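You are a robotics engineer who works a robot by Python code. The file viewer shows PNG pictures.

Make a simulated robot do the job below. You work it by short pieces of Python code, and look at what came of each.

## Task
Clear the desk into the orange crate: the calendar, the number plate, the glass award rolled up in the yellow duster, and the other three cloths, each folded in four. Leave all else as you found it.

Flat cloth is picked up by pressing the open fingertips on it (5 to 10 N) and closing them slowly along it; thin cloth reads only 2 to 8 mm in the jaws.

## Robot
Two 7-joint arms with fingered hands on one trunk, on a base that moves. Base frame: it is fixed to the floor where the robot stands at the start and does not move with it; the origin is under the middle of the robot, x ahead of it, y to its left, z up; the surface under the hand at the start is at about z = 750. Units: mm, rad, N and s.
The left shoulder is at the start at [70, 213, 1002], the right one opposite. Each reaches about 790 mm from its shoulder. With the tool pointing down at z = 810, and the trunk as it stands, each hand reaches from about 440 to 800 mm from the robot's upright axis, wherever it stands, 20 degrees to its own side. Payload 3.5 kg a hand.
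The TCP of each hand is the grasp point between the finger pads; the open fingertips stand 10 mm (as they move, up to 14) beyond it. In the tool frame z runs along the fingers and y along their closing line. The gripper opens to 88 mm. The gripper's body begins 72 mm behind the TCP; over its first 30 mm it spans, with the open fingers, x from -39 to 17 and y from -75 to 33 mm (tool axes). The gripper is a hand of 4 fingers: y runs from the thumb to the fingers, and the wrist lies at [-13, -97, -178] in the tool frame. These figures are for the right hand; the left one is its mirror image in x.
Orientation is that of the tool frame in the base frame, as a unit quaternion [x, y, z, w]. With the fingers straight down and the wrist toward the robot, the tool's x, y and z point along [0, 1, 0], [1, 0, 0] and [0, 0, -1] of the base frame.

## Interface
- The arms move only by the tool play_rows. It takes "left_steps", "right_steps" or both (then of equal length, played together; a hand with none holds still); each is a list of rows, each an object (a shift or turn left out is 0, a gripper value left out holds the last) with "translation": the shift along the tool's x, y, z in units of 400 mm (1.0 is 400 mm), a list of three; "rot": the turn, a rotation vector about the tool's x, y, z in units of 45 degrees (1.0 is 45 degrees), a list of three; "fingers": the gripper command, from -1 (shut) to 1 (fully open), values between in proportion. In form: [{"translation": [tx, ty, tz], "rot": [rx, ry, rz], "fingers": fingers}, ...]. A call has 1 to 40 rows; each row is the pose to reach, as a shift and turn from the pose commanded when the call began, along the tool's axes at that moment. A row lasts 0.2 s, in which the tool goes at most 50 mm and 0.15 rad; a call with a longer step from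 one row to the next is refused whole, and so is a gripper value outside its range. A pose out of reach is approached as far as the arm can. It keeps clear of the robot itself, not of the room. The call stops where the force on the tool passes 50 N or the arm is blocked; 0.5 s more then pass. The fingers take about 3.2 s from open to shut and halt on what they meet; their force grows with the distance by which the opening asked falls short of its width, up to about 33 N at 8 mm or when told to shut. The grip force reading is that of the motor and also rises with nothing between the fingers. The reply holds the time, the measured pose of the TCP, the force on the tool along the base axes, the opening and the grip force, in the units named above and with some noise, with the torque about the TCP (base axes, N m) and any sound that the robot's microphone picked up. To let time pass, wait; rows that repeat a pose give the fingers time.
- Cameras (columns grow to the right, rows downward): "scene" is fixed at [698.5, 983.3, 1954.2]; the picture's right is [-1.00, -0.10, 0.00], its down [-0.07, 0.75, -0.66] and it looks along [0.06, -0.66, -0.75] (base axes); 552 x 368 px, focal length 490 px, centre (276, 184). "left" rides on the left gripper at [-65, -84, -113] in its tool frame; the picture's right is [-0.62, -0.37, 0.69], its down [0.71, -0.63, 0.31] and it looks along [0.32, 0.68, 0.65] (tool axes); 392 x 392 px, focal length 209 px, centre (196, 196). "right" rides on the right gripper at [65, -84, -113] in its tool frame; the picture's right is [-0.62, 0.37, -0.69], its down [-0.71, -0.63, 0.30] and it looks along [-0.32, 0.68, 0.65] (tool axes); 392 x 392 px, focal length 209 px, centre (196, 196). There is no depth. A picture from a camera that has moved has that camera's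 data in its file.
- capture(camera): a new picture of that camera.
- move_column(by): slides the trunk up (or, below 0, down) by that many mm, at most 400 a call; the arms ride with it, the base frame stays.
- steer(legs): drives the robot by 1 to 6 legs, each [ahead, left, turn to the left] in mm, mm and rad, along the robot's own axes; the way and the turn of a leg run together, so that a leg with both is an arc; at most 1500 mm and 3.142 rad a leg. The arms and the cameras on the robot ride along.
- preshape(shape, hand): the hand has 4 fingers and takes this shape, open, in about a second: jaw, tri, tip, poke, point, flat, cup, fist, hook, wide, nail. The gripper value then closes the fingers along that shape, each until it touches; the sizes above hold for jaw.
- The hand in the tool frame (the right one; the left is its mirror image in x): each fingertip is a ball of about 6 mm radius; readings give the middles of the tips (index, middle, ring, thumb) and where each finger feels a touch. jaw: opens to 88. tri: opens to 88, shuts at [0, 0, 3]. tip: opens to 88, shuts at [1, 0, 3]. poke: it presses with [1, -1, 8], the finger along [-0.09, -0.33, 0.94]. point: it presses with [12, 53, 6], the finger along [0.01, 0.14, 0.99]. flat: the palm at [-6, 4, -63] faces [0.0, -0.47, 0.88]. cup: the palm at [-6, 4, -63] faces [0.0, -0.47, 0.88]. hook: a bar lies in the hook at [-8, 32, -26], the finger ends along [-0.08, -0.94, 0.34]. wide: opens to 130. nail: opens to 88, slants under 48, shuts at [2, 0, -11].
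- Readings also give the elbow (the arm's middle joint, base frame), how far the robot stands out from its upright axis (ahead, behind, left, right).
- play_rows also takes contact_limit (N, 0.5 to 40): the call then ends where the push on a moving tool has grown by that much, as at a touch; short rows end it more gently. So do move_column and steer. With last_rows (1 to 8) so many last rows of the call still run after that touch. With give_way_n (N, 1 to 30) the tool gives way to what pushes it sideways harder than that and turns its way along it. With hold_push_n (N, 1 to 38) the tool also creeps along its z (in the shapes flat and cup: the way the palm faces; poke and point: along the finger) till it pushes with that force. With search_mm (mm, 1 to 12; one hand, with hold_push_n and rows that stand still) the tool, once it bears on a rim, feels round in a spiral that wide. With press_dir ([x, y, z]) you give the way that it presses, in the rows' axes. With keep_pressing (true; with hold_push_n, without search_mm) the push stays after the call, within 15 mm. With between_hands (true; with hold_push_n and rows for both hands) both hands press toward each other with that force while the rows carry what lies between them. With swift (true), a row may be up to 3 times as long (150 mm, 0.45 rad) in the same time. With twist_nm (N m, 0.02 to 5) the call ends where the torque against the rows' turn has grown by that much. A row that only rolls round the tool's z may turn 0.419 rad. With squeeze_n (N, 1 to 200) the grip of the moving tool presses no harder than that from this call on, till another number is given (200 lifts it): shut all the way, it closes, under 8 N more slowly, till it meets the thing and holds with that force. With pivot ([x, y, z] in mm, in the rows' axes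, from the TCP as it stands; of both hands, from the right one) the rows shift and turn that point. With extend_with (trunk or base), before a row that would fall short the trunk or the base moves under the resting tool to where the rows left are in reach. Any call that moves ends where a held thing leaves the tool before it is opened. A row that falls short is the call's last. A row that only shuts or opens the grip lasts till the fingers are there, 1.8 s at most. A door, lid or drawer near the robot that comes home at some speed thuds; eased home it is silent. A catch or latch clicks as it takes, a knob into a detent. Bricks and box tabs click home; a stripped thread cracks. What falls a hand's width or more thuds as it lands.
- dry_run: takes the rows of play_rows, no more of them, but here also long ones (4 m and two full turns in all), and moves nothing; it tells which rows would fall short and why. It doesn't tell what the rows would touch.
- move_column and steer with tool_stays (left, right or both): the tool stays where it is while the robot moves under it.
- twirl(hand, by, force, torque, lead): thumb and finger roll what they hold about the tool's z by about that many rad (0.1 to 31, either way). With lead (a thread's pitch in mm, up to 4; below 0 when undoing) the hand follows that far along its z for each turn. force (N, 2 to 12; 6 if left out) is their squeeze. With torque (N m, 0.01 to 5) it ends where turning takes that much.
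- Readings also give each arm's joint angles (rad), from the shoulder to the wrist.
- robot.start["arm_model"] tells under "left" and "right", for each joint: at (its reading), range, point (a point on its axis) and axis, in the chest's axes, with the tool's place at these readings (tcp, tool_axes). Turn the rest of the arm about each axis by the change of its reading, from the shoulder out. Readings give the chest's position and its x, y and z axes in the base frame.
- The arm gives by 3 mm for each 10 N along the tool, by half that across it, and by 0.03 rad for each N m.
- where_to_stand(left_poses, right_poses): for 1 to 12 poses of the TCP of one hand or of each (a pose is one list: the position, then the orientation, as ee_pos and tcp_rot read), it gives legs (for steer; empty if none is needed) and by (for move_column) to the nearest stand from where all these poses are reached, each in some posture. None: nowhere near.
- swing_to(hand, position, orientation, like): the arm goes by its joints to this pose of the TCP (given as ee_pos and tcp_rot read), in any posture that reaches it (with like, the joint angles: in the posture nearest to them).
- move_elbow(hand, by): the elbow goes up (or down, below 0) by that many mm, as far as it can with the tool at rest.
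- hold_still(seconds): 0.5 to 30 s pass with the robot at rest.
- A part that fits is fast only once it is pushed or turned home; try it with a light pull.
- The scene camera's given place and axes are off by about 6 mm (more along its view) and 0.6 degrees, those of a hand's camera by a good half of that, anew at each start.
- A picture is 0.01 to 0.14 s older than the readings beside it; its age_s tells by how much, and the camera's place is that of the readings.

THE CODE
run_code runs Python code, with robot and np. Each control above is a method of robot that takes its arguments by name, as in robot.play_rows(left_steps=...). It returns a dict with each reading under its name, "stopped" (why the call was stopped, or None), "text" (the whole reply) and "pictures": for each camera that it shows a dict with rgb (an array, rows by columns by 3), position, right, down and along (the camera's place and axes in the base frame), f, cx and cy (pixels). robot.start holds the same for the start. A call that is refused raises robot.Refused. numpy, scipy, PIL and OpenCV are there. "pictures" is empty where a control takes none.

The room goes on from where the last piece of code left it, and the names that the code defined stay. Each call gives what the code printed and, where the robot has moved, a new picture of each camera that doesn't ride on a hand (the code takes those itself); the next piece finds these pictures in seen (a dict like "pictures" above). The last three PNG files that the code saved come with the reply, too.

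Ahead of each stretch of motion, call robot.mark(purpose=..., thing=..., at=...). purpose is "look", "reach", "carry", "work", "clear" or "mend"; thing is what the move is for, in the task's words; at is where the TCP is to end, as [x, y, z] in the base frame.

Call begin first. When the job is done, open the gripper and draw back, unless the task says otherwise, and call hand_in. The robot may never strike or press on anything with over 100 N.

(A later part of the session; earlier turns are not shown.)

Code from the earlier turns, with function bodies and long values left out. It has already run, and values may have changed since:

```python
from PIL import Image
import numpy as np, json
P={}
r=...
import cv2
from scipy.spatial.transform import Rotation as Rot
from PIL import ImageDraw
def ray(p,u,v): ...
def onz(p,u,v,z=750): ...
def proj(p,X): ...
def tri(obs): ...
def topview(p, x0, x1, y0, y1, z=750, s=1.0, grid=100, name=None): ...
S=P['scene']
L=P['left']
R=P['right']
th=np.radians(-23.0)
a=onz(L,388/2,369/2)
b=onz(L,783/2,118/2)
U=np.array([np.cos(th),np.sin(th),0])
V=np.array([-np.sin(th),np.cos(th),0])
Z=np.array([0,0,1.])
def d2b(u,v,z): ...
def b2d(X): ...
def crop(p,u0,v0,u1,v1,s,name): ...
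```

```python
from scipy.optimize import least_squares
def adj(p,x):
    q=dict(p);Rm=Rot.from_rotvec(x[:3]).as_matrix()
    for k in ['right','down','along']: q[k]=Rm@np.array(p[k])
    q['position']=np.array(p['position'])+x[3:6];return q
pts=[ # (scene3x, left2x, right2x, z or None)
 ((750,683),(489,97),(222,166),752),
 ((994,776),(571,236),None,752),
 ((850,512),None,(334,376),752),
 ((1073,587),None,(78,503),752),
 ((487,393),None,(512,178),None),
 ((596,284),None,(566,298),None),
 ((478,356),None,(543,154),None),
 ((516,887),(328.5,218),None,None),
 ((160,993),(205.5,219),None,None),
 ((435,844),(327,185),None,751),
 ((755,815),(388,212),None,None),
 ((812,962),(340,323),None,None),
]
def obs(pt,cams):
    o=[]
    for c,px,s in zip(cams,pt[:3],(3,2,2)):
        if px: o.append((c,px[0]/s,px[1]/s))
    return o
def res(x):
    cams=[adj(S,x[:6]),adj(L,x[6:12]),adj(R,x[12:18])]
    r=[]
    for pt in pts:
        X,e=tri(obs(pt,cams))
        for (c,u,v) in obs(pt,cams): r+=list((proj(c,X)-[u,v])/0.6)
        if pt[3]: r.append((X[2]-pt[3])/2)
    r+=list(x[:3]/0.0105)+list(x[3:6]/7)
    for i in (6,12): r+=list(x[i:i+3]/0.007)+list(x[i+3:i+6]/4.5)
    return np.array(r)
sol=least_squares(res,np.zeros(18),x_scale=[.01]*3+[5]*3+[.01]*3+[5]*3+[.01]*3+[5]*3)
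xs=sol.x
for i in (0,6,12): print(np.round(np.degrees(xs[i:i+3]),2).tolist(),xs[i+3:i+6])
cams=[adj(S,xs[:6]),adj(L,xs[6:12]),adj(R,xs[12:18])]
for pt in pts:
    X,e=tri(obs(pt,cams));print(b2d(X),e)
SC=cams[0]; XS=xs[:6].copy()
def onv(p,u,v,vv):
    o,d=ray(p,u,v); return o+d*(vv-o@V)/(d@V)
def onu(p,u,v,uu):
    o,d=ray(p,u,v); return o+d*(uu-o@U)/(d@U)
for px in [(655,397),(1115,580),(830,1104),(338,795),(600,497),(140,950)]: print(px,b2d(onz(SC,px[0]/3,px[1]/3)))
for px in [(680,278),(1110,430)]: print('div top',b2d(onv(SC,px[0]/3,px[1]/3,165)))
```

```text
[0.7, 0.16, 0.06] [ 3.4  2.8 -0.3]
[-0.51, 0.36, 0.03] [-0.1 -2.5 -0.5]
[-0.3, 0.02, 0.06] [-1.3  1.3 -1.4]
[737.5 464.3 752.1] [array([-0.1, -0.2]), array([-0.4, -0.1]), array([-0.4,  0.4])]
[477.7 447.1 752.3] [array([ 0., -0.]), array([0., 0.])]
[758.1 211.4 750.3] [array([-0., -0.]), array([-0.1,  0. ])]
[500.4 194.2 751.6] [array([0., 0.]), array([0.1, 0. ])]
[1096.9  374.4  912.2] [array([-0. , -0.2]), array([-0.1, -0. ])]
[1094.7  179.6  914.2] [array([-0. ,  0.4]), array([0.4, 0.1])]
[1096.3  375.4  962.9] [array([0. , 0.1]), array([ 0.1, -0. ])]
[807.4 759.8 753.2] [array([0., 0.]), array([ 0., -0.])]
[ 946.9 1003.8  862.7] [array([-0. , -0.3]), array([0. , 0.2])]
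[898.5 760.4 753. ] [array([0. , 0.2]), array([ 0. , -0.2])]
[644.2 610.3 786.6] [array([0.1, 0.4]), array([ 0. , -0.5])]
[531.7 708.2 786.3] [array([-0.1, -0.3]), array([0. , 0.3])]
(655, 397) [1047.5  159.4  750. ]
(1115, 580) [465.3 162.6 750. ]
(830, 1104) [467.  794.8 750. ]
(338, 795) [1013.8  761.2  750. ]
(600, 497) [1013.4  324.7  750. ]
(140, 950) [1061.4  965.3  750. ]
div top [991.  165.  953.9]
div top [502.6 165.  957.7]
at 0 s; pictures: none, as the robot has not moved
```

```python
lib=r'''
from scipy.spatial.transform import Slerp
from scipy.interpolate import PchipInterpolator
AM=robot.start['arm_model']
R0=np.array([[0,1,0],[1,0,0],[0,0,-1.]])
def RT(yaw=0,pitch=0,roll=0,spin=0):
    # degrees, in desk frame; pitch>0: fingers tilt toward tool +y; spin about tool z
    return Rot.from_euler('z',th+np.radians(yaw))*Rot.from_matrix(R0)*Rot.from_euler('x',-np.radians(pitch))*Rot.from_euler('y',np.radians(roll))*Rot.from_euler('z',np.radians(spin))
def rodr(a,t):
    K=np.array([[0,-a[2],a[1]],[a[2],0,-a[0]],[-a[1],a[0],0]])
    return np.eye(3)+np.sin(t)*K+(1-np.cos(t))*K@K
_AM={h:dict(at=np.array(AM[h]['at']),pt=np.array(AM[h]['point']),ax=np.array(AM[h]['axis'])/np.linalg.norm(AM[h]['axis'],axis=1)[:,None],tcp=np.array(AM[h]['tcp']),R=Rot.from_matrix(np.array(AM[h]['tool_axes']).T).as_matrix(),rg=np.array(AM[h]['range'])) for h in ('left','right')}
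def fk(h,q):
    m=_AM[h];Rm=np.eye(3);t=np.zeros(3);pts=[];axs=[]
    for i in range(7):
        pts.append(Rm@m['pt'][i]+t);axs.append(Rm@m['ax'][i])
        Ri=rodr(m['ax'][i],q[i]-m['at'][i]);ti=m['pt'][i]-Ri@m['pt'][i]
        t=Rm@ti+t;Rm=Rm@Ri
    return Rm@m['tcp']+t,Rm@m['R'],np.array(pts),np.array(axs)
def ik(h,p,Rm,q0,n=60,mg=0.05):
    m=_AM[h];q=np.array(q0,float);lo=m['rg'][:,0]+mg;hi=m['rg'][:,1]-mg
    for it in range(n):
        x,Rr,pts,axs=fk(h,q)
        e=np.r_[(p-x)/200,Rot.from_matrix(Rm@Rr.T).as_rotvec()]
        if np.linalg.norm(e)<2e-3: break
        J=np.vstack([np.cross(axs,x-pts).T/200,axs.T])
        act=np.ones(7)
        for k in range(3):
            Ja=J*act;dq=Ja.T@np.linalg.solve(Ja@Ja.T+0.003*np.eye(6),e)
            bad=((q<=lo+1e-6)&(dq<0))|((q>=hi-1e-6)&(dq>0))
            if not bad.any(): break
            act[bad]=0
        q=np.clip(q+dq*min(1,0.35/max(1e-9,abs(dq).max())),lo,hi)
    return q,np.linalg.norm(e[:3])*200,np.degrees(np.linalg.norm(e[3:]))
def chest(u,v,hd=0,z=1002):
    return d2b(u,v,z),Rot.from_euler('z',th+np.radians(hd)).as_matrix()
def ikd(h,ch,pd,Rt,q0=None):
    if q0 is None: q0=ST[h+'_joint angles']
    return ik(h,ch[1].T@(d2b(*pd)-ch[0]),ch[1].T@Rt.as_matrix(),q0)
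ST=dict(robot.start)
def upd(r):
    for k,v in r.items():
        if k!='pictures': ST[k]=v
    return r
def pos(h): return b2d(ST[h+'_ee_pos'])
def rot(h): return Rot.from_quat(ST[h+'_tcp_rot'])
def chest_now(): return np.array(ST['chest position']),np.array(ST['chest axes']).T
def ypr(Rt):
    M=Rot.from_matrix(R0).inv()*Rot.from_euler('z',-th)*Rt
    a=M.as_euler('ZXY',degrees=True);return np.array([-a[0],-a[1],a[2]])
def show(r=None,hands=('left','right')):
    if r is not None: print('stopped:',r.get('stopped'),'| t',r.get('t'),'|',[l for l in r['text'].split('\n') if not any(l.startswith(s) for s in ('left_','right_','t:','trunk','robot x','stands','chest'))])
    for h in hands:
        print(h,'pos',pos(h),'ypr',ypr(rot(h)),'F',b2d(ST[h+'_force']),'w',ST[h+'_gripper_width'],'g',ST[h+'_grasp_force'],'q',np.round(ST[h+'_joint angles'],2).tolist(),'elb',b2d(ST[h+'_elbow']))
def base():
    c,A=chest_now();print('chest',b2d(c),'hd',round(np.degrees(np.arctan2(A[1,0],A[0,0])-th),1),ST['robot x, y, heading'],ST['trunk travel left (down, up)'])
def gv(w): return float(np.clip(w/44-1,-1,1))
def mark(purpose,thing,at): robot.mark(purpose=purpose,thing=thing,at=[float(round(x,1)) for x in d2b(*at)])
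def mkrows(h,poses):
    p0=np.array(ST[h+'_ee_pos']);r0=rot(h);rows=[]
    for p,Rt,g in poses:
        row={'translation':(r0.inv().apply(d2b(*p)-p0)/400).tolist(),'rot':((r0.inv()*Rt).as_rotvec()/(np.pi/4)).tolist()}
        if g is not None: row['fingers']=float(g)
        rows.append(row)
    return rows
def path(h,wps,step=40,astep=0.125,n=None,start=None,rnd=25):
    # wps: (pos|None, rot|None, grip|None[, step]) ; corners rounded; eased ends
    p=[pos(h) if start is None else np.array(start[0],float)];r=[rot(h) if start is None else start[1]];g=[None];T=[0]
    for w in wps:
        p.append(p[-1] if w[0] is None else np.array(w[0],float));r.append(r[-1] if w[1] is None else w[1]);g.append(w[2] if len(w)>2 else None)
        s=w[3] if len(w)>3 else step
        T.append(T[-1]+max(np.linalg.norm(p[-1]-p[-2])/s,(r[-2].inv()*r[-1]).magnitude()/astep,0.3))
    T=np.array(T);p=np.array(p);sl=Slerp(T,Rot.concatenate(r))
    def P_(t): return np.array([np.interp(t,T,p[:,k]) for k in range(3)])
    N=n or max(2,int(np.ceil(T[-1]+1.5)))
    v=np.ones(N);
    if N>3: v[0]=.5;v[-1]=.35;v[-2]=.75
    ts=np.cumsum(v)/v.sum()*T[-1];out=[]
    for t in ts:
        t=min(t,T[-1]);i=min(np.searchsorted(T,t-1e-9),len(T)-1)
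        w=min(rnd/40.,t,T[-1]-t)
        x=np.mean([P_(t+k*w) for k in (-1,-.5,0,.5,1)],0)
        gg=None
        for j in range(1,i+1):
            if g[j] is not None: gg=g[j]
        out.append((x,sl(t),gg))
    return out
def play(Lp=None,Rp=None,dry=False,quiet=False,**kw):
    n=max(len(Lp or []),len(Rp or []))
    if Lp: Lp=list(Lp)+[Lp[-1]]*(n-len(Lp))
    if Rp: Rp=list(Rp)+[Rp[-1]]*(n-len(Rp))
    if dry:
        a={}
        k=max(1,int(np.ceil(n/40)))
        if Lp: a['left_steps']=mkrows('left',Lp[::-1][::k][::-1])
        if Rp: a['right_steps']=mkrows('right',Rp[::-1][::k][::-1])
        r=robot.dry_run(**a);print('dry',n,r['text'][:700]);return r
    for i in range(0,n,40):
        a={}
        if Lp: a['left_steps']=mkrows('left',Lp[i:i+40])
        if Rp: a['right_steps']=mkrows('right',Rp[i:i+40])
        r=upd(robot.play_rows(**a,**kw))
        if r['stopped']: break
    if not quiet: show(r,[h for h,x in (('left',Lp),('right',Rp)) if x])
    return r
def both(lw,rw,**kw):
    n=max(len(path('left',lw,**kw)),len(path('right',rw,**kw)))
    return path('left',lw,n=n,**kw),path('right',rw,n=n,**kw)
def steer_to(u,v,hd=0,**kw):
    c,A=chest_now();h0=np.arctan2(A[1,0],A[0,0]);ph=th+np.radians(hd)-h0
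    d=(d2b(u,v,0)-c)[:2];a=-h0-ph/2
    d=np.array([[np.cos(a),-np.sin(a)],[np.sin(a),np.cos(a)]])@d
    if abs(ph)>1e-4: d*=(ph/2)/np.sin(ph/2)
    r=upd(robot.steer(legs=[[float(d[0]),float(d[1]),float(ph)]],**kw));show(r);base();return r
def cap(c,n=1):
    ps=[robot.capture(camera=c)['pictures'][c] for i in range(n)]
    p=dict(ps[-1]);p['rgb']=np.mean([q['rgb'] for q in ps],0).round().astype(np.uint8)
    for k in ('position','right','down','along'): p[k]=np.mean([q[k] for q in ps],0)
    if c=='scene': p=adj(p,XS)
    return p
def save(p,name,s=2.5,gain=1.3):
    im=Image.fromarray(np.clip(p['rgb']*gain,0,255).astype(np.uint8));im.resize((int(im.width*s),int(im.height*s)),Image.BICUBIC).save(name)
def top(p,u0,u1,v0,v1,z=751,s=2.0,grid=50,name=None,gain=1.35,pts=()):
    H=int((u1-u0)*s);W=int((v1-v0)*s)
    us=u1-(np.arange(H)+.5)/s; vs=v1-(np.arange(W)+.5)/s
    X=us[:,None,None]*U+vs[None,:,None]*V+z*Z
    uv=proj(p,X).astype(np.float32)-0.5
    uv[(X-p['position'])@p['along']<=1]=-10
    im=cv2.remap(np.clip(p['rgb']*gain,0,255).astype(np.uint8),uv[...,0],uv[...,1],cv2.INTER_CUBIC)
    im=Image.fromarray(im);d=ImageDraw.Draw(im)
    if grid:
        gu=range(int(np.ceil(u0/grid))*grid,int(u1),grid);gvv=range(int(np.ceil(v0/grid))*grid,int(v1),grid)
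        for u in gu:
            d.text((2,(u1-u)*s-5),str(u),fill=(255,255,0))
            for v in gvv:
                x=(v1-v)*s;y=(u1-u)*s
                d.line([(x-4,y),(x+4,y)],fill=(0,255,255));d.line([(x,y-4),(x,y+4)],fill=(0,255,255))
        for v in gvv: d.text(((v1-v)*s-9,2),str(v),fill=(255,255,0))
    for q in pts:
        x=(v1-q[1])*s;y=(u1-q[0])*s;d.ellipse([x-4,y-4,x+4,y+4],outline=(255,0,0))
    if name: im.save(name)
    return im
'''
open('lib.py','w').write(lib);exec(lib)
show();base()
ch=chest(0,0)
for h in ['left']:
  for yaw in (0,-45,-90,45,90):
    print('yaw',yaw)
    for u in range(900,250,-100):
        print(u,' '.join(('ok ' if max(ikd(h,ch,(u,v,760),RT(yaw))[1:])<1.5 else ' . ') for v in range(500,-301,-100)))
top(cap('scene',4),430,1130,130,1130,s=1.5,name='a.png')
```

```text
left pos [252.  505.5 943.2] ypr [23.  -0.2  0.5] F [0. 0. 0.] w 87.6 g 0.1 q [2.67, -0.21, -1.1, 2.11, -1.03, -0.2, -0.28] elb [ 130.1  246.3 1257.2]
right pos [539.4 153.2 989.5] ypr [23.2 -0.3  0.3] F [0. 0. 0.] w 87.6 g 0.1 q [2.66, 0.1, 0.7, 1.61, 0.73, -0.42, -0.08] elb [ 296.3 -116.5 1252.8]
chest [   2.4    1.7 1001.7] hd 23.0 [-2.5, -1.1, -0.006] [-565.0, 275.0]
yaw 0
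900  .   .   .   .   .   .   .   .   . 
800  .   .   .   .   .   .   .   .   . 
700  .  ok  ok  ok  ok  ok   .   .   . 
600 ok  ok  ok  ok  ok  ok  ok   .   . 
500 ok  ok  ok  ok  ok  ok  ok   .   . 
400 ok  ok  ok   .  ok  ok  ok   .   . 
300 ok  ok   .   .   .  ok   .   .   . 
yaw -45
900  .   .   .   .   .   .   .   .   . 
800  .   .   .   .   .   .   .   .   . 
700  .   .   .  ok  ok  ok   .   .   . 
600  .  ok  ok  ok  ok  ok  ok   .   . 
500 ok  ok  ok  ok  ok  ok  ok  ok   . 
400 ok  ok  ok  ok  ok  ok  ok  ok   . 
300 ok  ok  ok   .   .   .  ok  ok   . 
yaw -90
900  .   .   .   .   .   .   .   .   . 
800  .   .   .   .   .   .   .   .   . 
700  .   .   .   .   .   .   .   .   . 
600  .   .  ok  ok  ok  ok  ok   .   . 
500 ok  ok  ok  ok  ok  ok  ok  ok   . 
400 ok  ok  ok  ok  ok  ok  ok  ok   . 
300 ok  ok  ok  ok  ok  ok  ok  ok   . 
yaw 45
900  .   .   .   .   .   .   .   .   . 
800  .   .   .   .   .   .   .   .   . 
700  .  ok  ok  ok   .   .   .   .   . 
600 ok  ok  ok  ok  ok   .   .   .   . 
500 ok  ok  ok  ok  ok  ok   .   .   . 
400 ok  ok  ok  ok  ok  ok   .   .   . 
300 ok   .   .   .   .   .   .   .   . 
yaw 90
900  .   .   .   .   .   .   .   .   . 
800  .   .   .   .   .   .   .   .   . 
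700  .   .   .   .   .   .   .   .   . 
600 ok  ok  ok  ok   .   .   .   .   . 
500 ok  ok  ok  ok  ok   .   .   .   . 
400 ok  ok  ok  ok  ok   .   .   .   . 
300 ok   .   .  ok  ok   .   .   .   .
at 0 s; pictures: a.png
```

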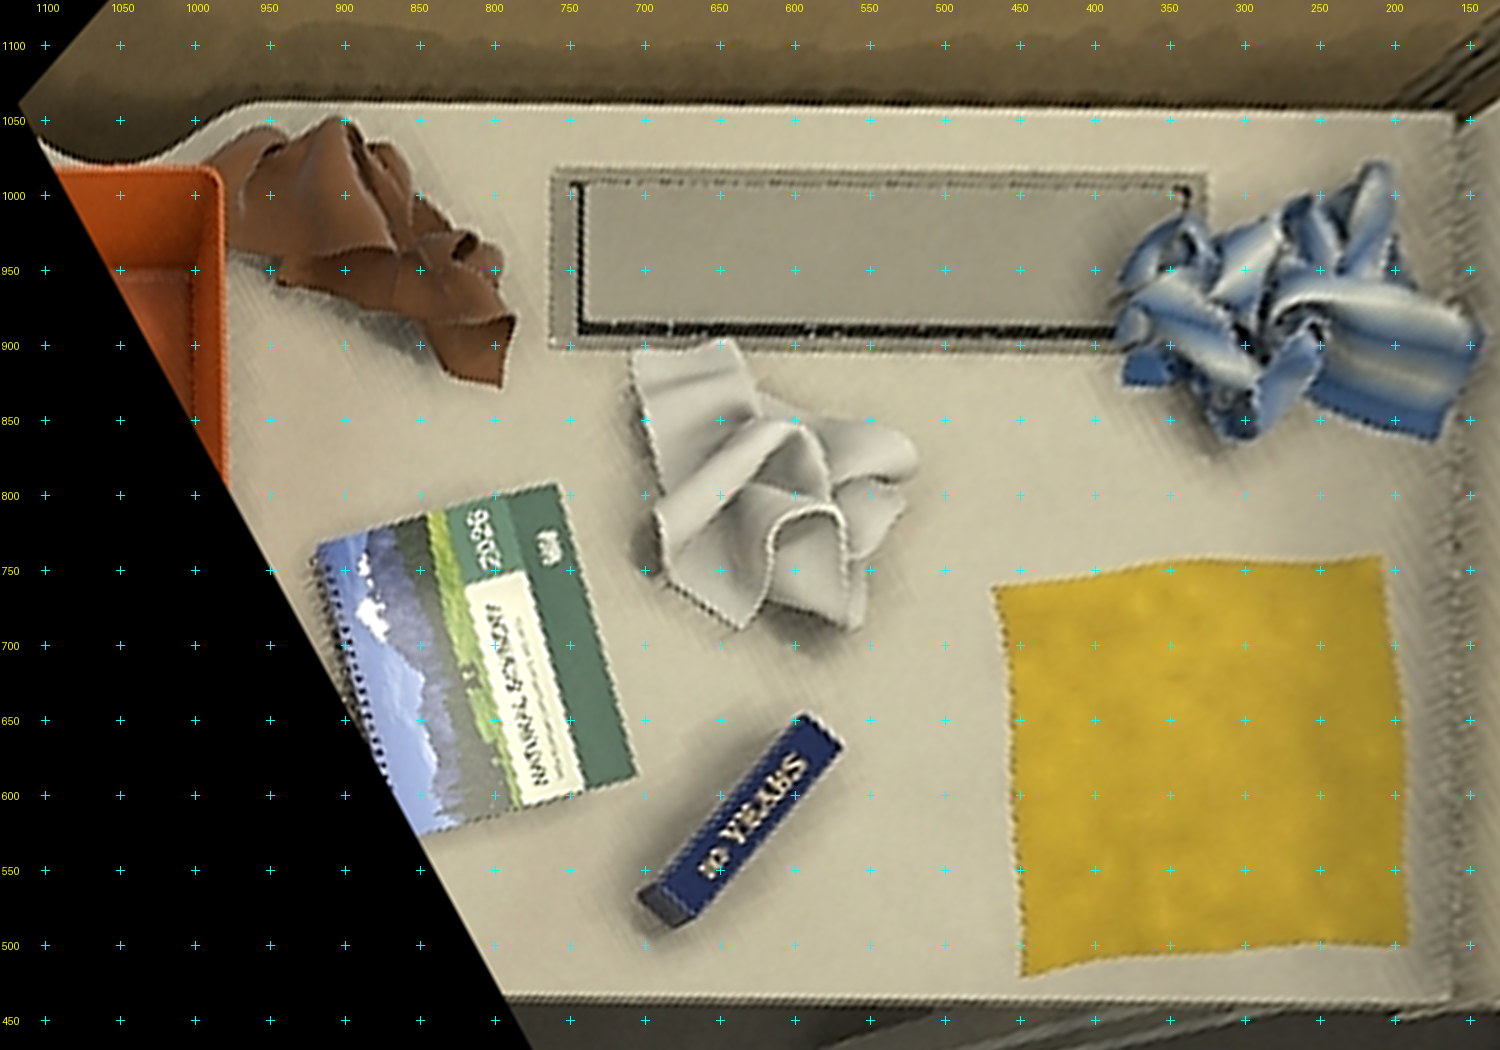

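```python
rng=np.random.default_rng(0)
def ikbest(h,ch,pd,Rt,tries=12):
    best=None;m=_AM[h];sols=[]
    for k in range(tries):
        q0=np.array(ST[h+'_joint angles']) if k==0 else rng.uniform(m['rg'][:,0],m['rg'][:,1])
        q,e,a=ikd(h,ch,pd,Rt,q0)
        if e<1.5 and a<1:
            sols.append((np.min(np.minimum(q-m['rg'][:,0],m['rg'][:,1]-q)),q))
    return sols
def follow(h,ch,poses,q0=None,verbose=True):
    q=np.array(ST[h+'_joint angles'] if q0 is None else q0);worst=0
    for p,Rt,g in poses:
        q,e,a=ikd(h,ch,p,Rt,q);worst=max(worst,e,a)
    el=b2d(ch[1]@fk(h,q)[2][3]+ch[0])
    if verbose: print('  worst %.1f'%worst,np.round(q,2).tolist(),'elbow',el)
    return q,worst
for cu,cv in [(0,800),(40,800),(0,700),(-60,800)]:
    ch=chest(cu,cv)
    for yaw in (0,-25):
        for spin in (180,0):
            s=ikbest('left',ch,(470,813,757),RT(yaw,85,0,spin))
            s.sort(key=lambda x:-x[0])
            print(cu,cv,yaw,spin,len(s),[(round(a,2),np.round(q,1).tolist(),b2d(ch[1]@fk('left',q)[2][3]+ch[0]).round().tolist()) for a,q in s[:2]])
```

```text
0 800 0 180 7 [(np.float64(0.23), [1.0, 0.3, 1.5, 2.1, -0.7, 1.8, 1.0], [309.0, 1082.0, 846.0]), (np.float64(0.17), [0.4, 0.1, 2.4, 2.1, 1.0, 1.8, 1.8], [210.0, 1017.0, 743.0])]
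0 800 0 0 3 [(np.float64(0.06), [-0.2, -0.1, 2.5, 1.7, -0.5, -0.7, 2.9], [35.0, 966.0, 711.0]), (np.float64(0.05), [0.3, 0.1, 1.8, 1.5, -1.4, -0.3, -2.9], [149.0, 1026.0, 718.0])]
0 800 -25 180 7 [(np.float64(0.32), [0.3, 0.2, 2.2, 2.2, -1.0, 1.4, -0.5], [161.0, 1037.0, 722.0]), (np.float64(0.24), [0.3, 0.1, 2.2, 2.2, -1.2, 1.4, -0.6], [171.0, 1032.0, 725.0])]
0 800 -25 0 1 [(np.float64(0.08), [0.5, 0.4, 1.4, 1.6, -1.4, -0.2, -2.5], [210.0, 1113.0, 762.0])]
40 800 0 180 5 [(np.float64(0.08), [1.3, 0.2, 1.0, 2.2, -1.1, 1.9, 1.1], [389.0, 1046.0, 916.0]), (np.float64(0.07), [0.3, 0.0, 2.4, 2.2, 1.2, 1.9, 1.8], [211.0, 996.0, 725.0])]
40 800 0 0 2 [(np.float64(0.05), [-0.3, -0.0, 2.4, 1.8, -0.6, -0.7, 3.0], [51.0, 985.0, 713.0]), (np.float64(0.05), [-0.3, -0.1, 2.5, 1.8, -0.4, -0.7, 2.9], [34.0, 967.0, 719.0])]
40 800 -25 180 2 [(np.float64(0.17), [0.3, 0.4, 2.2, 2.3, -0.2, 1.5, 0.5], [198.0, 1111.0, 738.0]), (np.float64(0.05), [0.1, 0.3, 2.5, 2.3, 0.5, 1.5, 0.8], [164.0, 1071.0, 717.0])]
40 800 -25 0 2 [(np.float64(0.1), [0.4, 0.5, 1.5, 1.7, -1.4, -0.3, -2.7], [221.0, 1123.0, 752.0]), (np.float64(0.05), [0.5, 0.5, 1.4, 1.7, -1.4, -0.3, -2.6], [229.0, 1122.0, 755.0])]
0 700 0 180 5 [(np.float64(0.23), [2.1, -0.1, 0.6, 2.3, 1.0, 0.8, -2.4], [329.0, 858.0, 1131.0]), (np.float64(0.21), [0.4, 0.6, 2.2, 2.3, 0.1, 1.6, 1.1], [190.0, 1057.0, 775.0])]
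0 700 0 0 1 [(np.float64(0.05), [0.2, 0.4, 1.8, 1.7, -1.4, -0.3, -2.8], [138.0, 1014.0, 733.0])]
0 700 -25 180 5 [(np.float64(0.19), [0.6, 0.8, 2.3, 2.3, 1.1, 0.9, 1.9], [211.0, 1115.0, 841.0]), (np.float64(0.18), [0.8, 0.9, 2.1, 2.3, 1.0, 0.9, 1.9], [224.0, 1130.0, 875.0])]
0 700 -25 0 4 [(np.float64(0.18), [-0.0, 0.6, 2.4, 1.8, -0.7, -0.6, -2.6], [77.0, 1056.0, 743.0]), (np.float64(0.11), [0.5, 0.7, 1.5, 1.7, -1.4, -0.3, -2.4], [178.0, 1084.0, 788.0])]
-60 800 0 180 7 [(np.float64(0.27), [0.6, 0.2, 2.3, 1.9, 0.8, 1.6, 1.6], [197.0, 1042.0, 776.0]), (np.float64(0.17), [2.0, -0.2, 0.8, 1.9, 1.0, 0.5, -2.6], [270.0, 925.0, 1107.0])]
-60 800 0 0 3 [(np.float64(0.11), [0.4, 0.1, 1.9, 1.3, -1.4, -0.3, -2.8], [123.0, 1008.0, 729.0]), (np.float64(0.05), [0.4, 0.1, 1.8, 1.3, -1.4, -0.2, -2.7], [132.0, 1009.0, 734.0])]
-60 800 -25 180 4 [(np.float64(0.39), [0.9, 0.5, 2.1, 2.0, 1.1, 1.0, 1.9], [230.0, 1124.0, 842.0]), (np.float64(0.05), [2.2, -0.1, 0.4, 2.0, 0.2, 0.7, 3.0], [265.0, 970.0, 1143.0])]
-60 800 -25 0 5 [(np.float64(0.16), [0.6, 0.4, 1.5, 1.4, -1.3, -0.2, -2.4], [171.0, 1094.0, 769.0]), (np.float64(0.12), [0.6, 0.4, 1.5, 1.4, -1.3, -0.1, -2.3], [176.0, 1093.0, 773.0])]
at 0 s; pictures: none, as the robot has not moved
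```

```python
mark('reach','the calendar',(556,730,989))
r=steer_to(0,800,0)
for c in ('left','right'):
    P[c]=cap(c,3);save(P[c],c+'.png')
```

```text
stopped: None | t 4.5 | []
left pos [ 451.2 1159.1  943.6] ypr [-1.7 -0.2  0.5] F [-0.4 -0.2 -0.3] w 87.6 g 0.1 q [2.67, -0.21, -1.1, 2.11, -1.03, -0.2, -0.28] elb [ 232.3  975.3 1257.1]
right pos [565.1 718.9 989.8] ypr [-1.4 -0.3  0.3] F [ 0.   0.  -0.1] w 87.6 g 0.0 q [2.66, 0.1, 0.7, 1.61, 0.73, -0.42, -0.08] elb [ 232.4  575.8 1253.1]
chest [  14.1  805.1 1001.9] hd -1.6 [324.8, 738.2, -0.431] [-565.0, 275.0]
at 5 s; pictures: scene, left.png, right.png
```

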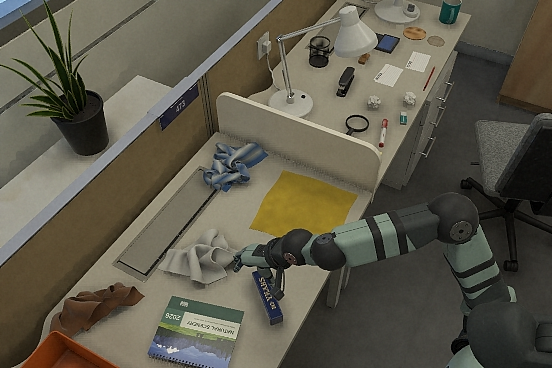

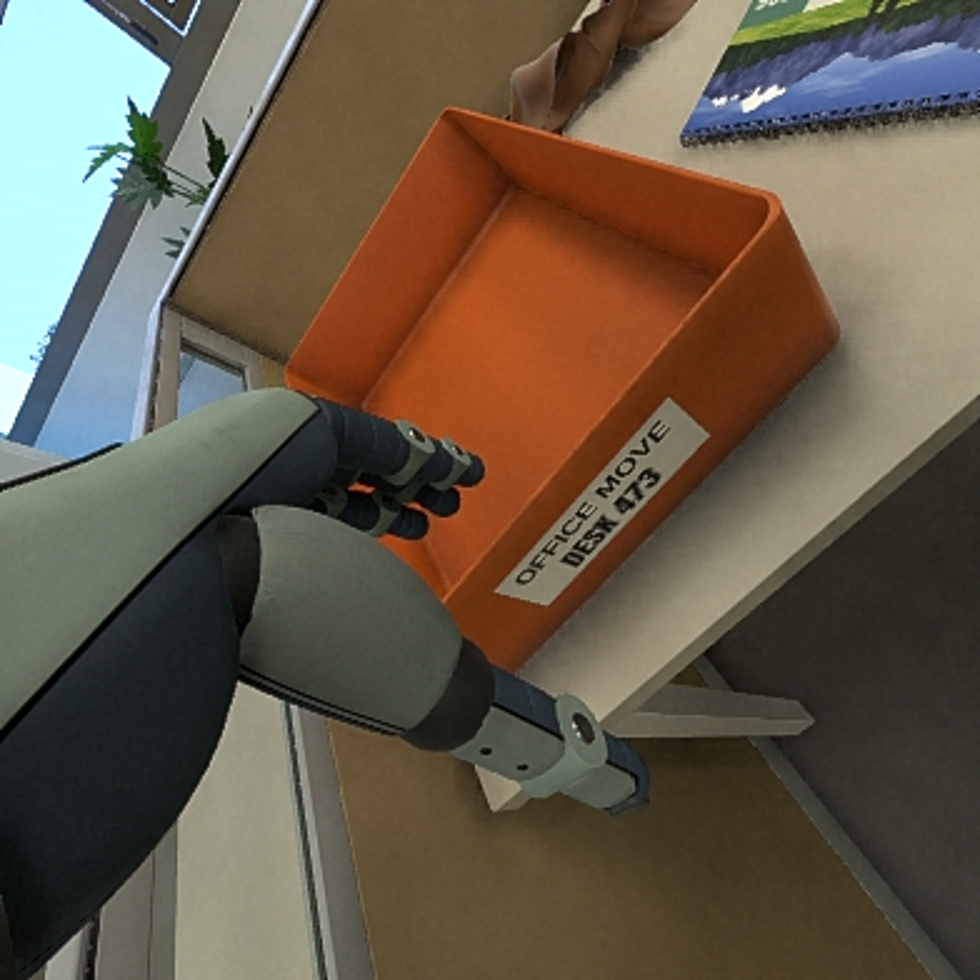

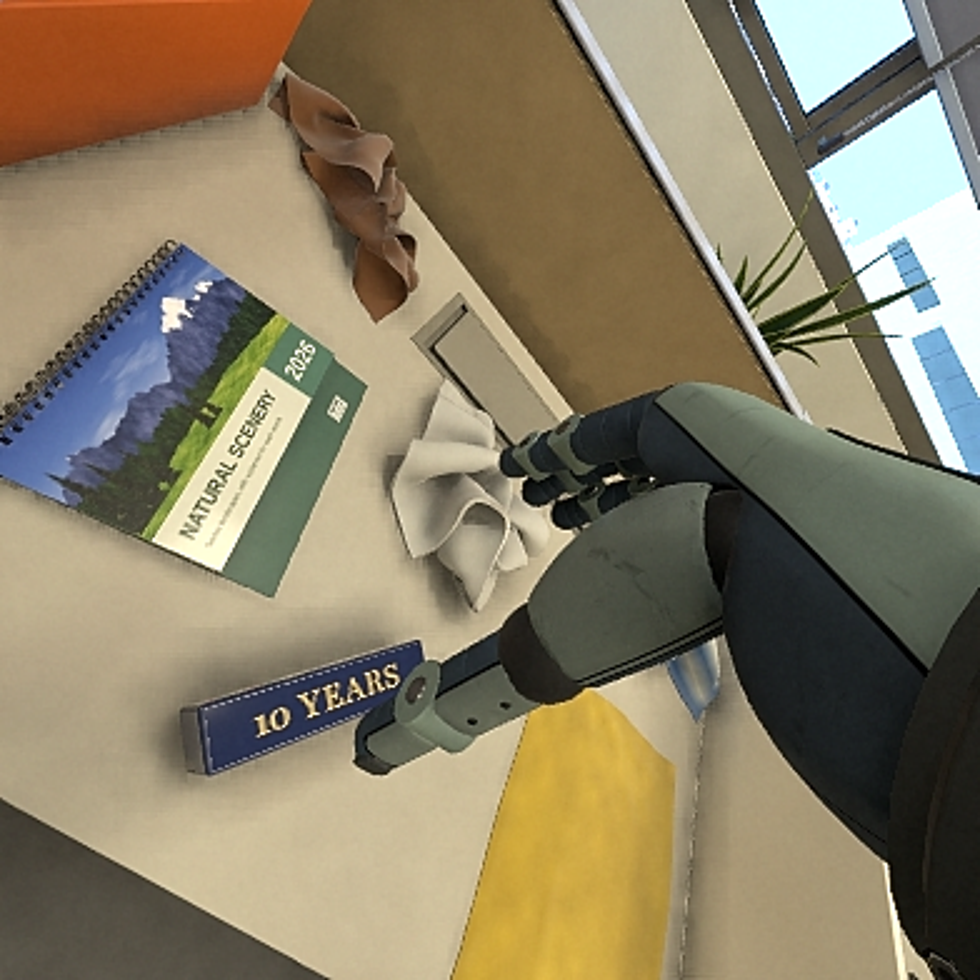

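```python
L1=P['left'];R1=P['right']
for n,px in [('BR',(446,108)),('FR',(777,194)),('BL',(285,372))]:
    print(n,b2d(onz(L1,px[0]/2.5,px[1]/2.5,863)))
for n,px in [('FRb',(840,335)),('BRin',(513,186)),('FLin',(423,545)),('deskcorner',(474,766)),('cal',(682,145))]:
    print(n,b2d(onz(L1,px[0]/2.5,px[1]/2.5,752)))
top(L1,450,1050,800,1500,z=863,s=1.5,name='a.png')
top(R1,450,950,520,1050,z=755,s=2,name='b.png')
crop(R1,0,80,160,250,7,'c.png')
```

```text
BR [ 958.  1006.8  863. ]
FR [546.9 999.  863. ]
BL [ 965.4 1329.5  863. ]
FRb [ 544.3 1004.2  752. ]
BRin [ 973.4 1011.   752. ]
FLin [ 708.7 1332.6  752. ]
deskcorner [ 510.6 1371.4  752. ]
cal [768.4 927.6 752. ]
at 5 s; pictures: a.png, b.png, c.png
```

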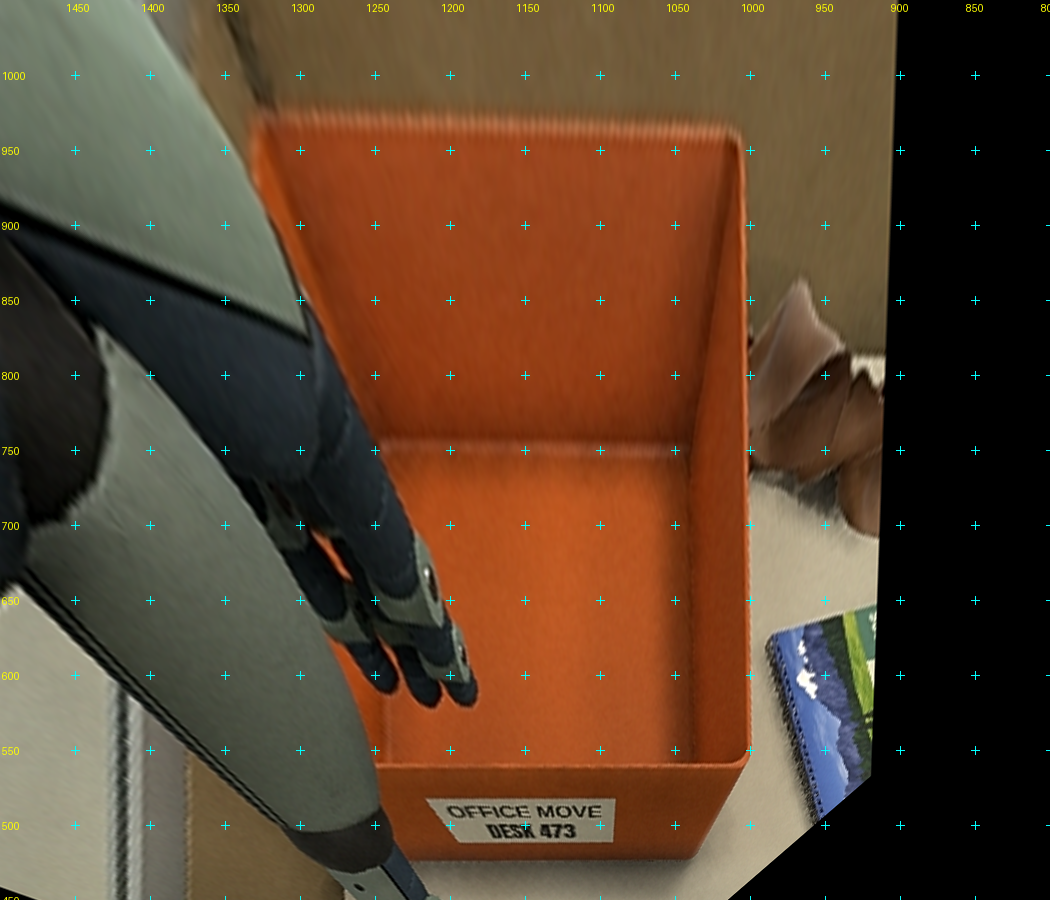

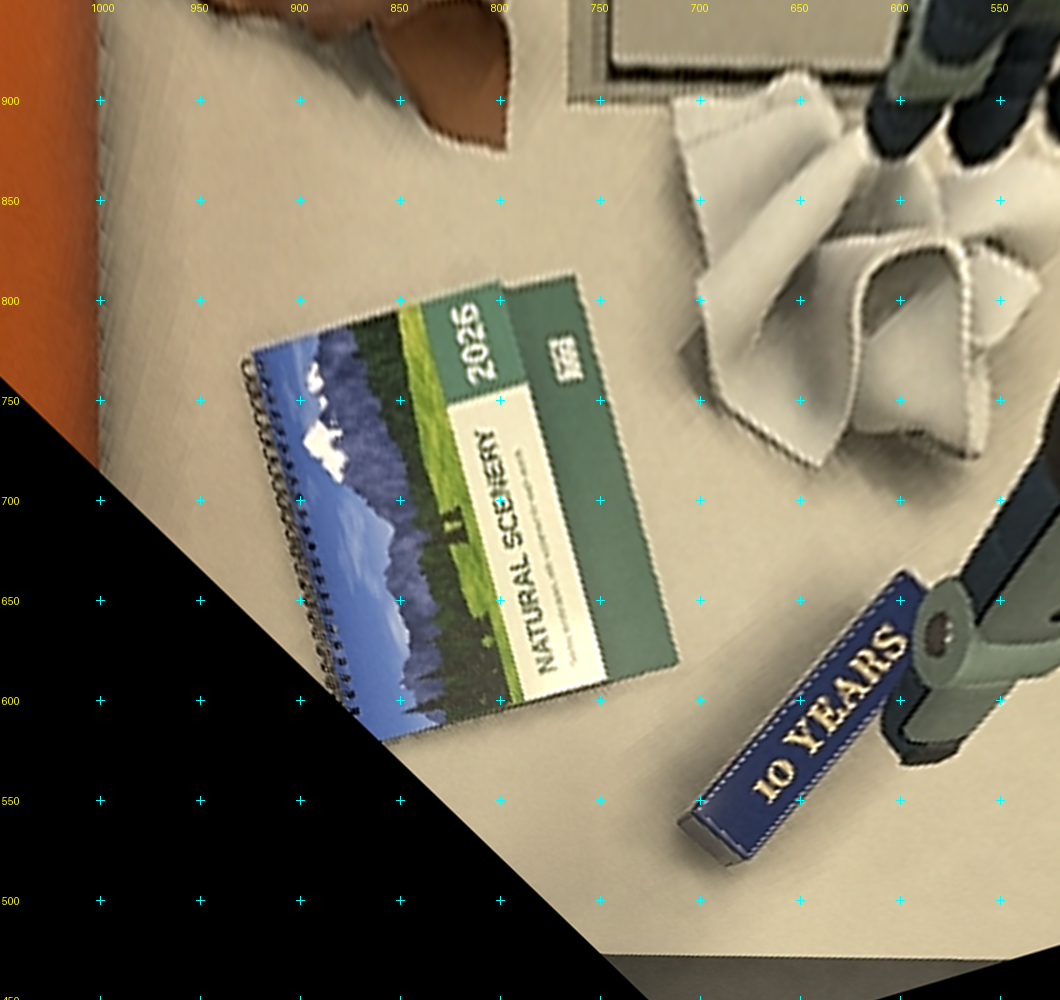

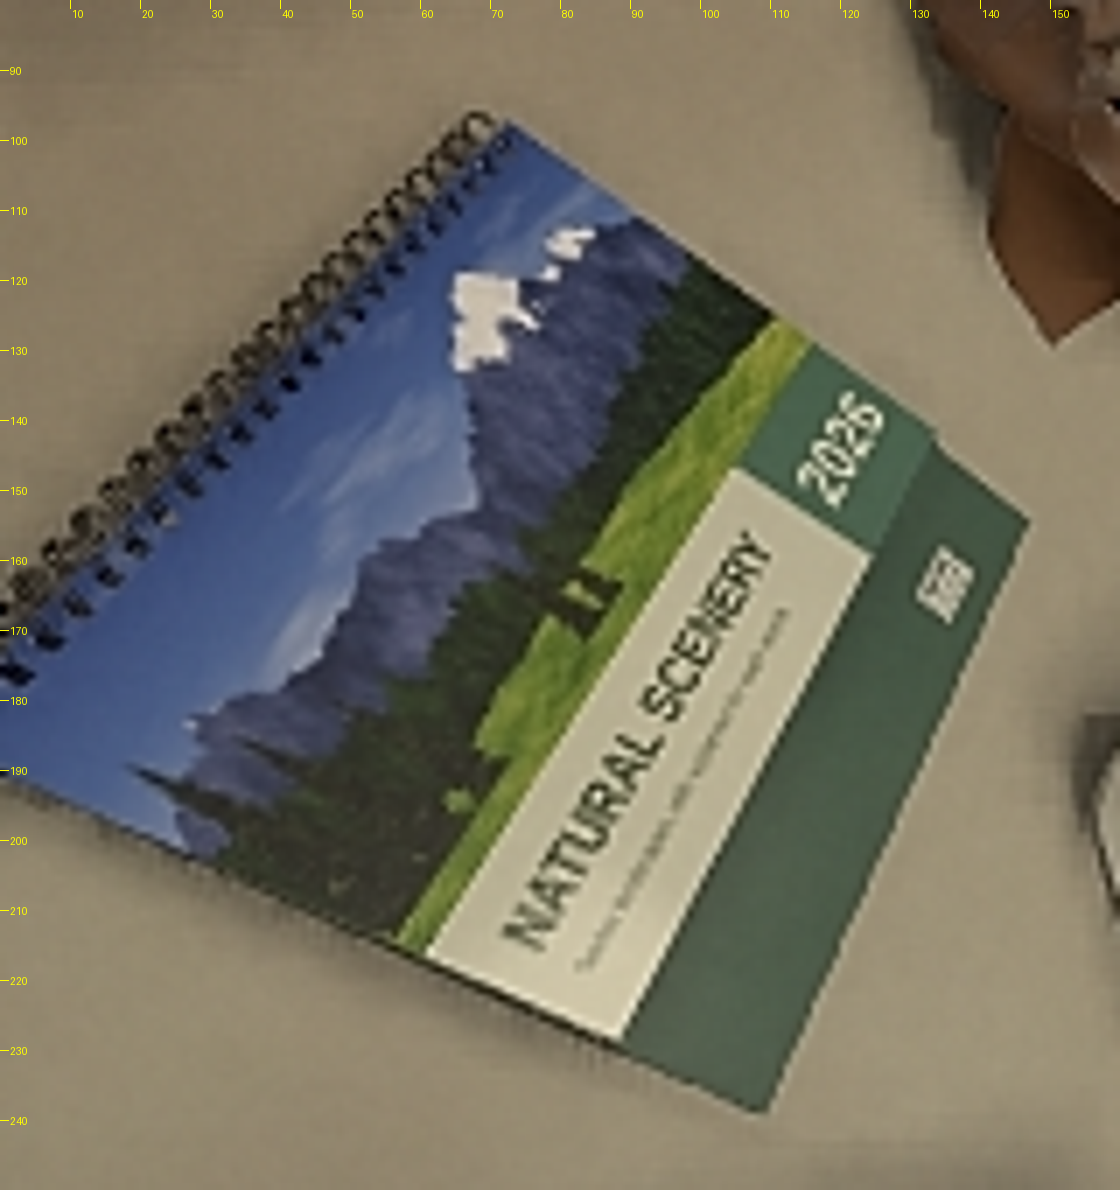

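```python
ch=chest_now()
def margin(h,q):
    m=_AM[h];return np.min(np.minimum(q-m['rg'][:,0],m['rg'][:,1]-q))
for dz in (0,120):
  c2=(ch[0]+Z*dz,ch[1])
  for yaw in (0,-20,-40):
    s=ikbest('left',c2,(440,880,756),RT(yaw,88,0,180),40)
    s.sort(key=lambda x:-x[1][0])
    print('dz',dz,'yaw',yaw,len(s))
    for a,q in s[::max(1,len(s)//6)]: print('   ',round(a,2),np.round(q,1).tolist(),b2d(c2[1]@fk('left',q)[2][3]+c2[0]).round().tolist())
for px in [(165,303),(290,700),(325,980),(150,440)]:
    print(px,b2d(onz(L1,px[0]/2.5,px[1]/2.5,980)),b2d(onv(L1,px[0]/2.5,px[1]/2.5,1390)))
print(b2d(onu(L1,165/2.5,303/2.5,1100)))
```

```text
dz 0 yaw 0 12
    0.16 [1.6, 0.2, 0.5, 2.4, -1.3, 1.8, 1.3] [382.0, 1049.0, 993.0]
    0.14 [1.5, 0.4, 0.8, 2.4, -0.9, 1.8, 1.4] [364.0, 1108.0, 950.0]
    0.13 [1.0, 0.6, 1.5, 2.4, -0.1, 1.8, 1.5] [298.0, 1161.0, 853.0]
    0.14 [0.5, 0.5, 2.1, 2.4, 0.5, 1.8, 1.7] [232.0, 1141.0, 776.0]
    0.14 [0.4, 0.4, 2.3, 2.4, 0.8, 1.8, 1.7] [204.0, 1116.0, 749.0]
    0.11 [0.3, 0.3, 2.5, 2.4, 1.0, 1.8, 1.7] [183.0, 1089.0, 731.0]
dz 0 yaw -20 18
    0.05 [2.2, -0.3, 0.4, 2.5, 0.7, 1.1, -2.5] [329.0, 905.0, 1135.0]
    0.05 [2.0, -0.1, 0.6, 2.5, 0.9, 1.2, -2.6] [357.0, 970.0, 1116.0]
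    0.05 [1.9, 0.1, 0.7, 2.5, 1.1, 1.2, -2.7] [371.0, 1012.0, 1090.0]
    0.05 [1.2, 0.6, 0.9, 2.5, -1.4, 1.4, 0.4] [320.0, 1165.0, 895.0]
    0.05 [0.8, 0.8, 1.5, 2.5, -0.8, 1.3, 0.6] [253.0, 1204.0, 844.0]
    0.05 [0.5, 0.8, 1.9, 2.5, -0.4, 1.3, 0.7] [204.0, 1205.0, 807.0]
dz 0 yaw -40 11
    0.09 [2.0, -0.0, -0.2, 2.4, -1.1, 0.8, 1.7] [363.0, 1009.0, 1111.0]
    0.05 [2.0, -0.2, -0.4, 2.4, -1.4, 0.8, 1.8] [361.0, 948.0, 1094.0]
    0.05 [2.0, -0.2, -0.4, 2.4, -1.4, 0.8, 1.8] [361.0, 948.0, 1094.0]
    0.08 [2.0, 0.7, 0.4, 2.4, -0.4, 0.8, 1.7] [322.0, 1184.0, 1069.0]
    0.07 [1.5, 1.0, 1.0, 2.4, 0.2, 0.8, 1.6] [267.0, 1250.0, 978.0]
    0.08 [1.0, 1.1, 1.6, 2.4, 0.4, 0.8, 1.5] [235.0, 1259.0, 920.0]
    0.08 [0.4, 0.9, 2.4, 2.4, 0.8, 0.8, 1.5] [194.0, 1241.0, 841.0]
    0.08 [0.4, 0.9, 2.4, 2.4, 0.8, 0.8, 1.5] [194.0, 1240.0, 841.0]
    0.08 [0.4, 0.9, 2.4, 2.4, 0.8, 0.8, 1.5] [194.0, 1240.0, 841.0]
    0.08 [0.4, 0.9, 2.4, 2.4, 0.8, 0.8, 1.5] [194.0, 1240.0, 840.0]
    0.08 [0.4, 0.9, 2.4, 2.4, 0.8, 0.8, 1.5] [190.0, 1236.0, 833.0]
dz 120 yaw 0 12
    0.45 [1.2, 0.4, 0.9, 2.1, -0.2, 1.6, 2.0] [344.0, 1109.0, 1006.0]
    0.45 [1.1, 0.5, 1.1, 2.1, 0.2, 1.6, 2.3] [332.0, 1121.0, 992.0]
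    0.06 [0.1, 0.3, 1.9, 2.0, -1.4, 0.9, -0.2] [131.0, 1072.0, 834.0]
    0.11 [0.1, 0.3, 2.0, 2.0, -1.4, 0.9, -0.2] [117.0, 1065.0, 831.0]
    0.3 [-0.1, 0.1, 2.2, 2.0, -1.2, 0.8, -0.3] [69.0, 1035.0, 827.0]
    0.31 [-0.2, 0.1, 2.3, 2.0, -1.1, 0.8, -0.3] [60.0, 1027.0, 827.0]
dz 120 yaw -20 20
    0.05 [1.7, -0.3, 0.2, 2.1, 0.4, 1.3, -2.9] [370.0, 927.0, 1133.0]
    0.05 [1.7, -0.1, 0.2, 2.1, 0.1, 1.3, 3.0] [378.0, 957.0, 1133.0]
    0.05 [1.7, -0.4, 0.2, 2.1, 0.6, 1.3, -2.6] [360.0, 899.0, 1128.0]
    0.39 [1.6, 0.0, 0.2, 2.1, -0.6, 1.3, 2.2] [384.0, 1011.0, 1109.0]
    0.41 [1.4, 0.4, 0.4, 2.1, -1.0, 1.2, 1.4] [359.0, 1107.0, 1044.0]
    0.39 [0.5, 0.8, 1.5, 2.1, -0.7, 1.0, 0.6] [203.0, 1194.0, 916.0]
    0.08 [-0.2, 0.4, 2.5, 2.1, -0.3, 0.9, 0.1] [47.0, 1115.0, 846.0]
dz 120 yaw -40 13
    0.38 [1.6, 0.2, -0.0, 2.1, -1.1, 0.9, 1.6] [381.0, 1052.0, 1101.0]
    0.13 [1.6, -0.2, -0.3, 2.0, -1.3, 1.0, 1.8] [379.0, 967.0, 1095.0]
    0.07 [1.6, -0.2, -0.4, 2.0, -1.4, 1.0, 1.8] [375.0, 949.0, 1091.0]
    0.41 [1.4, 0.7, 0.6, 2.1, -0.6, 0.7, 1.3] [319.0, 1188.0, 1056.0]
    0.41 [1.3, 0.8, 0.7, 2.1, -0.5, 0.7, 1.2] [298.0, 1207.0, 1040.0]
    0.4 [0.6, 1.0, 1.7, 2.1, -0.1, 0.6, 0.9] [197.0, 1240.0, 962.0]
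    0.13 [0.0, 0.8, 2.4, 2.1, 0.3, 0.6, 0.7] [116.0, 1209.0, 899.0]
(165, 303) [1118.6 1373.1  980. ] [1164.5 1390.   975.4]
(290, 700) [ 453.  1220.2  980. ] [ 573.4 1390.   877.3]
(325, 980) [ 390.1 1221.7  980. ] [ 424.  1390.   879.4]
(150, 440) [ 802.1 1372.3  980. ] [ 830.2 1390.   975.2]
[1100.  1366.3  981.9]
at 5 s; pictures: none, as the robot has not moved
```

```python
ap=path('right',[((690,825,810),RT(15),gv(55)),((700,830,778),None,None,20)])
play(Rp=ap,dry=True)
sl=ap+path('right',[((700,830,764),None,None),((600,872,764),RT(3)),((512,882,764),RT(0))],start=ap[-1][:2])
play(Rp=sl,dry=True)
```

```text
dry 10 every row is in reach
right fingertips at the last pose, as now bent (base frame): [[1017.0, 489.0, 776.0], [1016.0, 475.0, 776.0], [1015.0, 461.0, 779.0], [919.0, 497.0, 777.0]]
dry 17 every row is in reach
right fingertips at the last pose, as now bent (base frame): [[863.0, 597.0, 762.0], [858.0, 584.0, 761.0], [853.0, 571.0, 764.0], [770.0, 631.0, 763.0]]
at 5 s; pictures: scene
```

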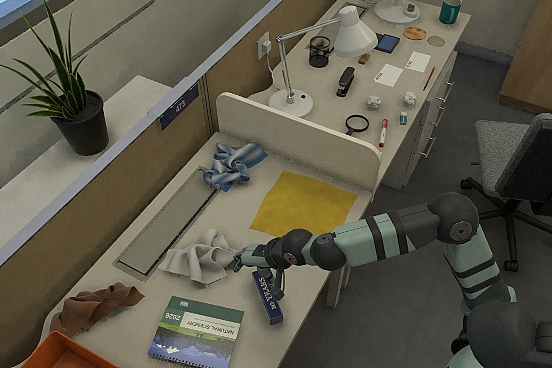

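```python
mark('reach','the calendar',(700,830,765))
r=play(Rp=ap)
P['right']=cap('right');R2=P['right']
r=play(Rp=[((700,830,z),RT(15),None) for z in (773,768,764,760,756)],contact_limit=4)
print(r['text'])
save(R2,'right.png')
```

```text
stopped: None | t 7.0 | ["right joints allow a turn about the tool's z of: [0.175, -0.524]"]
right pos [701.3 830.6 777.7] ypr [15.1  0.  -0.2] F [-0.1 -0.2 -0.3] w 54.3 g 0.1 q [1.83, -0.31, 0.46, 0.67, 0.4, -0.44, -0.31] elb [ 353.4  684.5 1049. ]
stopped: stopped in row 5 (right hand): the force on the tool changed by as much as was asked; the commanded pose now lies on the row's line, as far along as the tool got | t 8.5 | ["right joints allow a turn about the tool's z of: [0.175, -0.524]", "stopped in row 5 (right hand): the force on the tool changed by as much as was asked; the commanded pose now lies on the row's line, as far along as the tool got"]
right pos [700.4 830.2 764.9] ypr [15.1 -0.1  0.1] F [ 0.  -0.3  0.9] w 54.2 g 0.1 q [1.8, -0.31, 0.45, 0.66, 0.39, -0.42, -0.31] elb [ 355.   684.1 1041.1]
t: 8.5
left_ee_pos: [869.0, 891.5, 942.6]
left_tcp_rot: [0.842, 0.54, 0.002, -0.003]
left_force: [-0.3, 0.0, -0.1]
left_moment: [-0.01, -0.04, 0.0]
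left_gripper_width: 87.6
left_grasp_force: 0.0
left_shape: jaw
left_fingertips: [[-5.4, 49.0, 1.5], [9.2, 50.0, 2.6], [23.5, 49.7, 0.1], [-0.6, -49.9, 1.3]]
left_joint angles: [2.669, -0.213, -1.098, 2.114, -1.028, -0.197, -0.283]
left_elbow: [595.0, 806.9, 1257.9]
right_ee_pos: [969.1, 490.5, 764.9]
right_tcp_rot: [0.754, 0.657, 0.0, -0.001]
right_force: [-0.1, -0.3, 0.9]
right_moment: [-0.02, -0.04, -0.01]
right_gripper_width: 54.2
right_grasp_force: 0.1
right_shape: jaw
right_fingertips: [[5.3, 32.5, 3.0], [-8.5, 34.7, 3.1], [-23.2, 34.0, -0.1], [-0.3, -34.0, 3.1]]
right_touch: [-, [-13.0, 33.9, 10.8], -, -]
right_joint angles: [1.805, -0.307, 0.452, 0.663, 0.393, -0.421, -0.311]
right_elbow: [594.1, 491.0, 1041.1]
right joints allow a turn about the tool's z of: [0.175, -0.524]
trunk travel left (down, up): [-565.0, 275.0]
robot x, y, heading: [324.9, 738.2, -0.431]
stands out: [750.0, 260.0, 420.0, 280.0]
chest position: [329.2, 736.5, 1001.7]
chest axes: [[0.9089, -0.417, -0.0032], [0.417, 0.9089, -0.001], [0.0033, -0.0004, 1.0]]
stopped in row 5 (right hand): the force on the tool changed by as much as was asked; the commanded pose now lies on the row's line, as far along as the tool got
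at 8 s; pictures: scene, right.png
```

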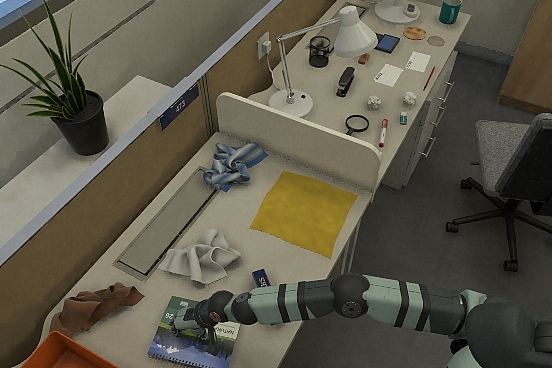

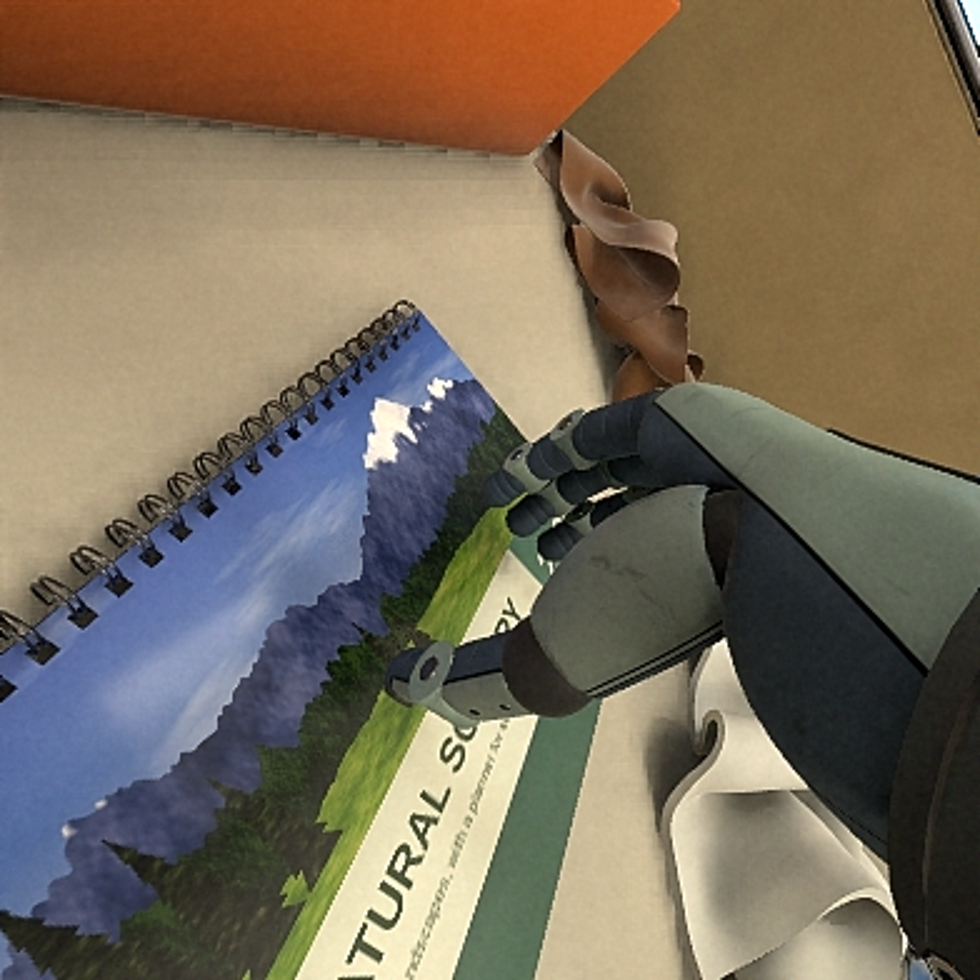

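```python
mark('work','the calendar',(514,882,764))
z=pos('right')[2]
sl=[((700,830,z),RT(15),None)]*2+path('right',[((620,870,z),RT(3)),((514,882,z),RT(0))],step=22)
r=play(Rp=sl,hold_push_n=7)
R2=cap('right',2);S2=cap('scene',2)
top(R2,380,700,650,1050,z=756,name='a.png');top(S2,380,700,650,1050,z=756,name='b.png')
```

```text
stopped: None | t 11.6 | ["right joints allow a turn about the tool's z of: [0.0, -2.618]"]
right pos [514.3 883.  764.7] ypr [-0.4  0.8 -0.1] F [ 2.  -0.3  6.1] w 55.9 g 0.1 q [2.17, -0.35, 0.87, 1.57, 0.88, 0.07, 0.33] elb [ 313.2  705.4 1137.9]
at 12 s; pictures: scene, a.png, b.png
```

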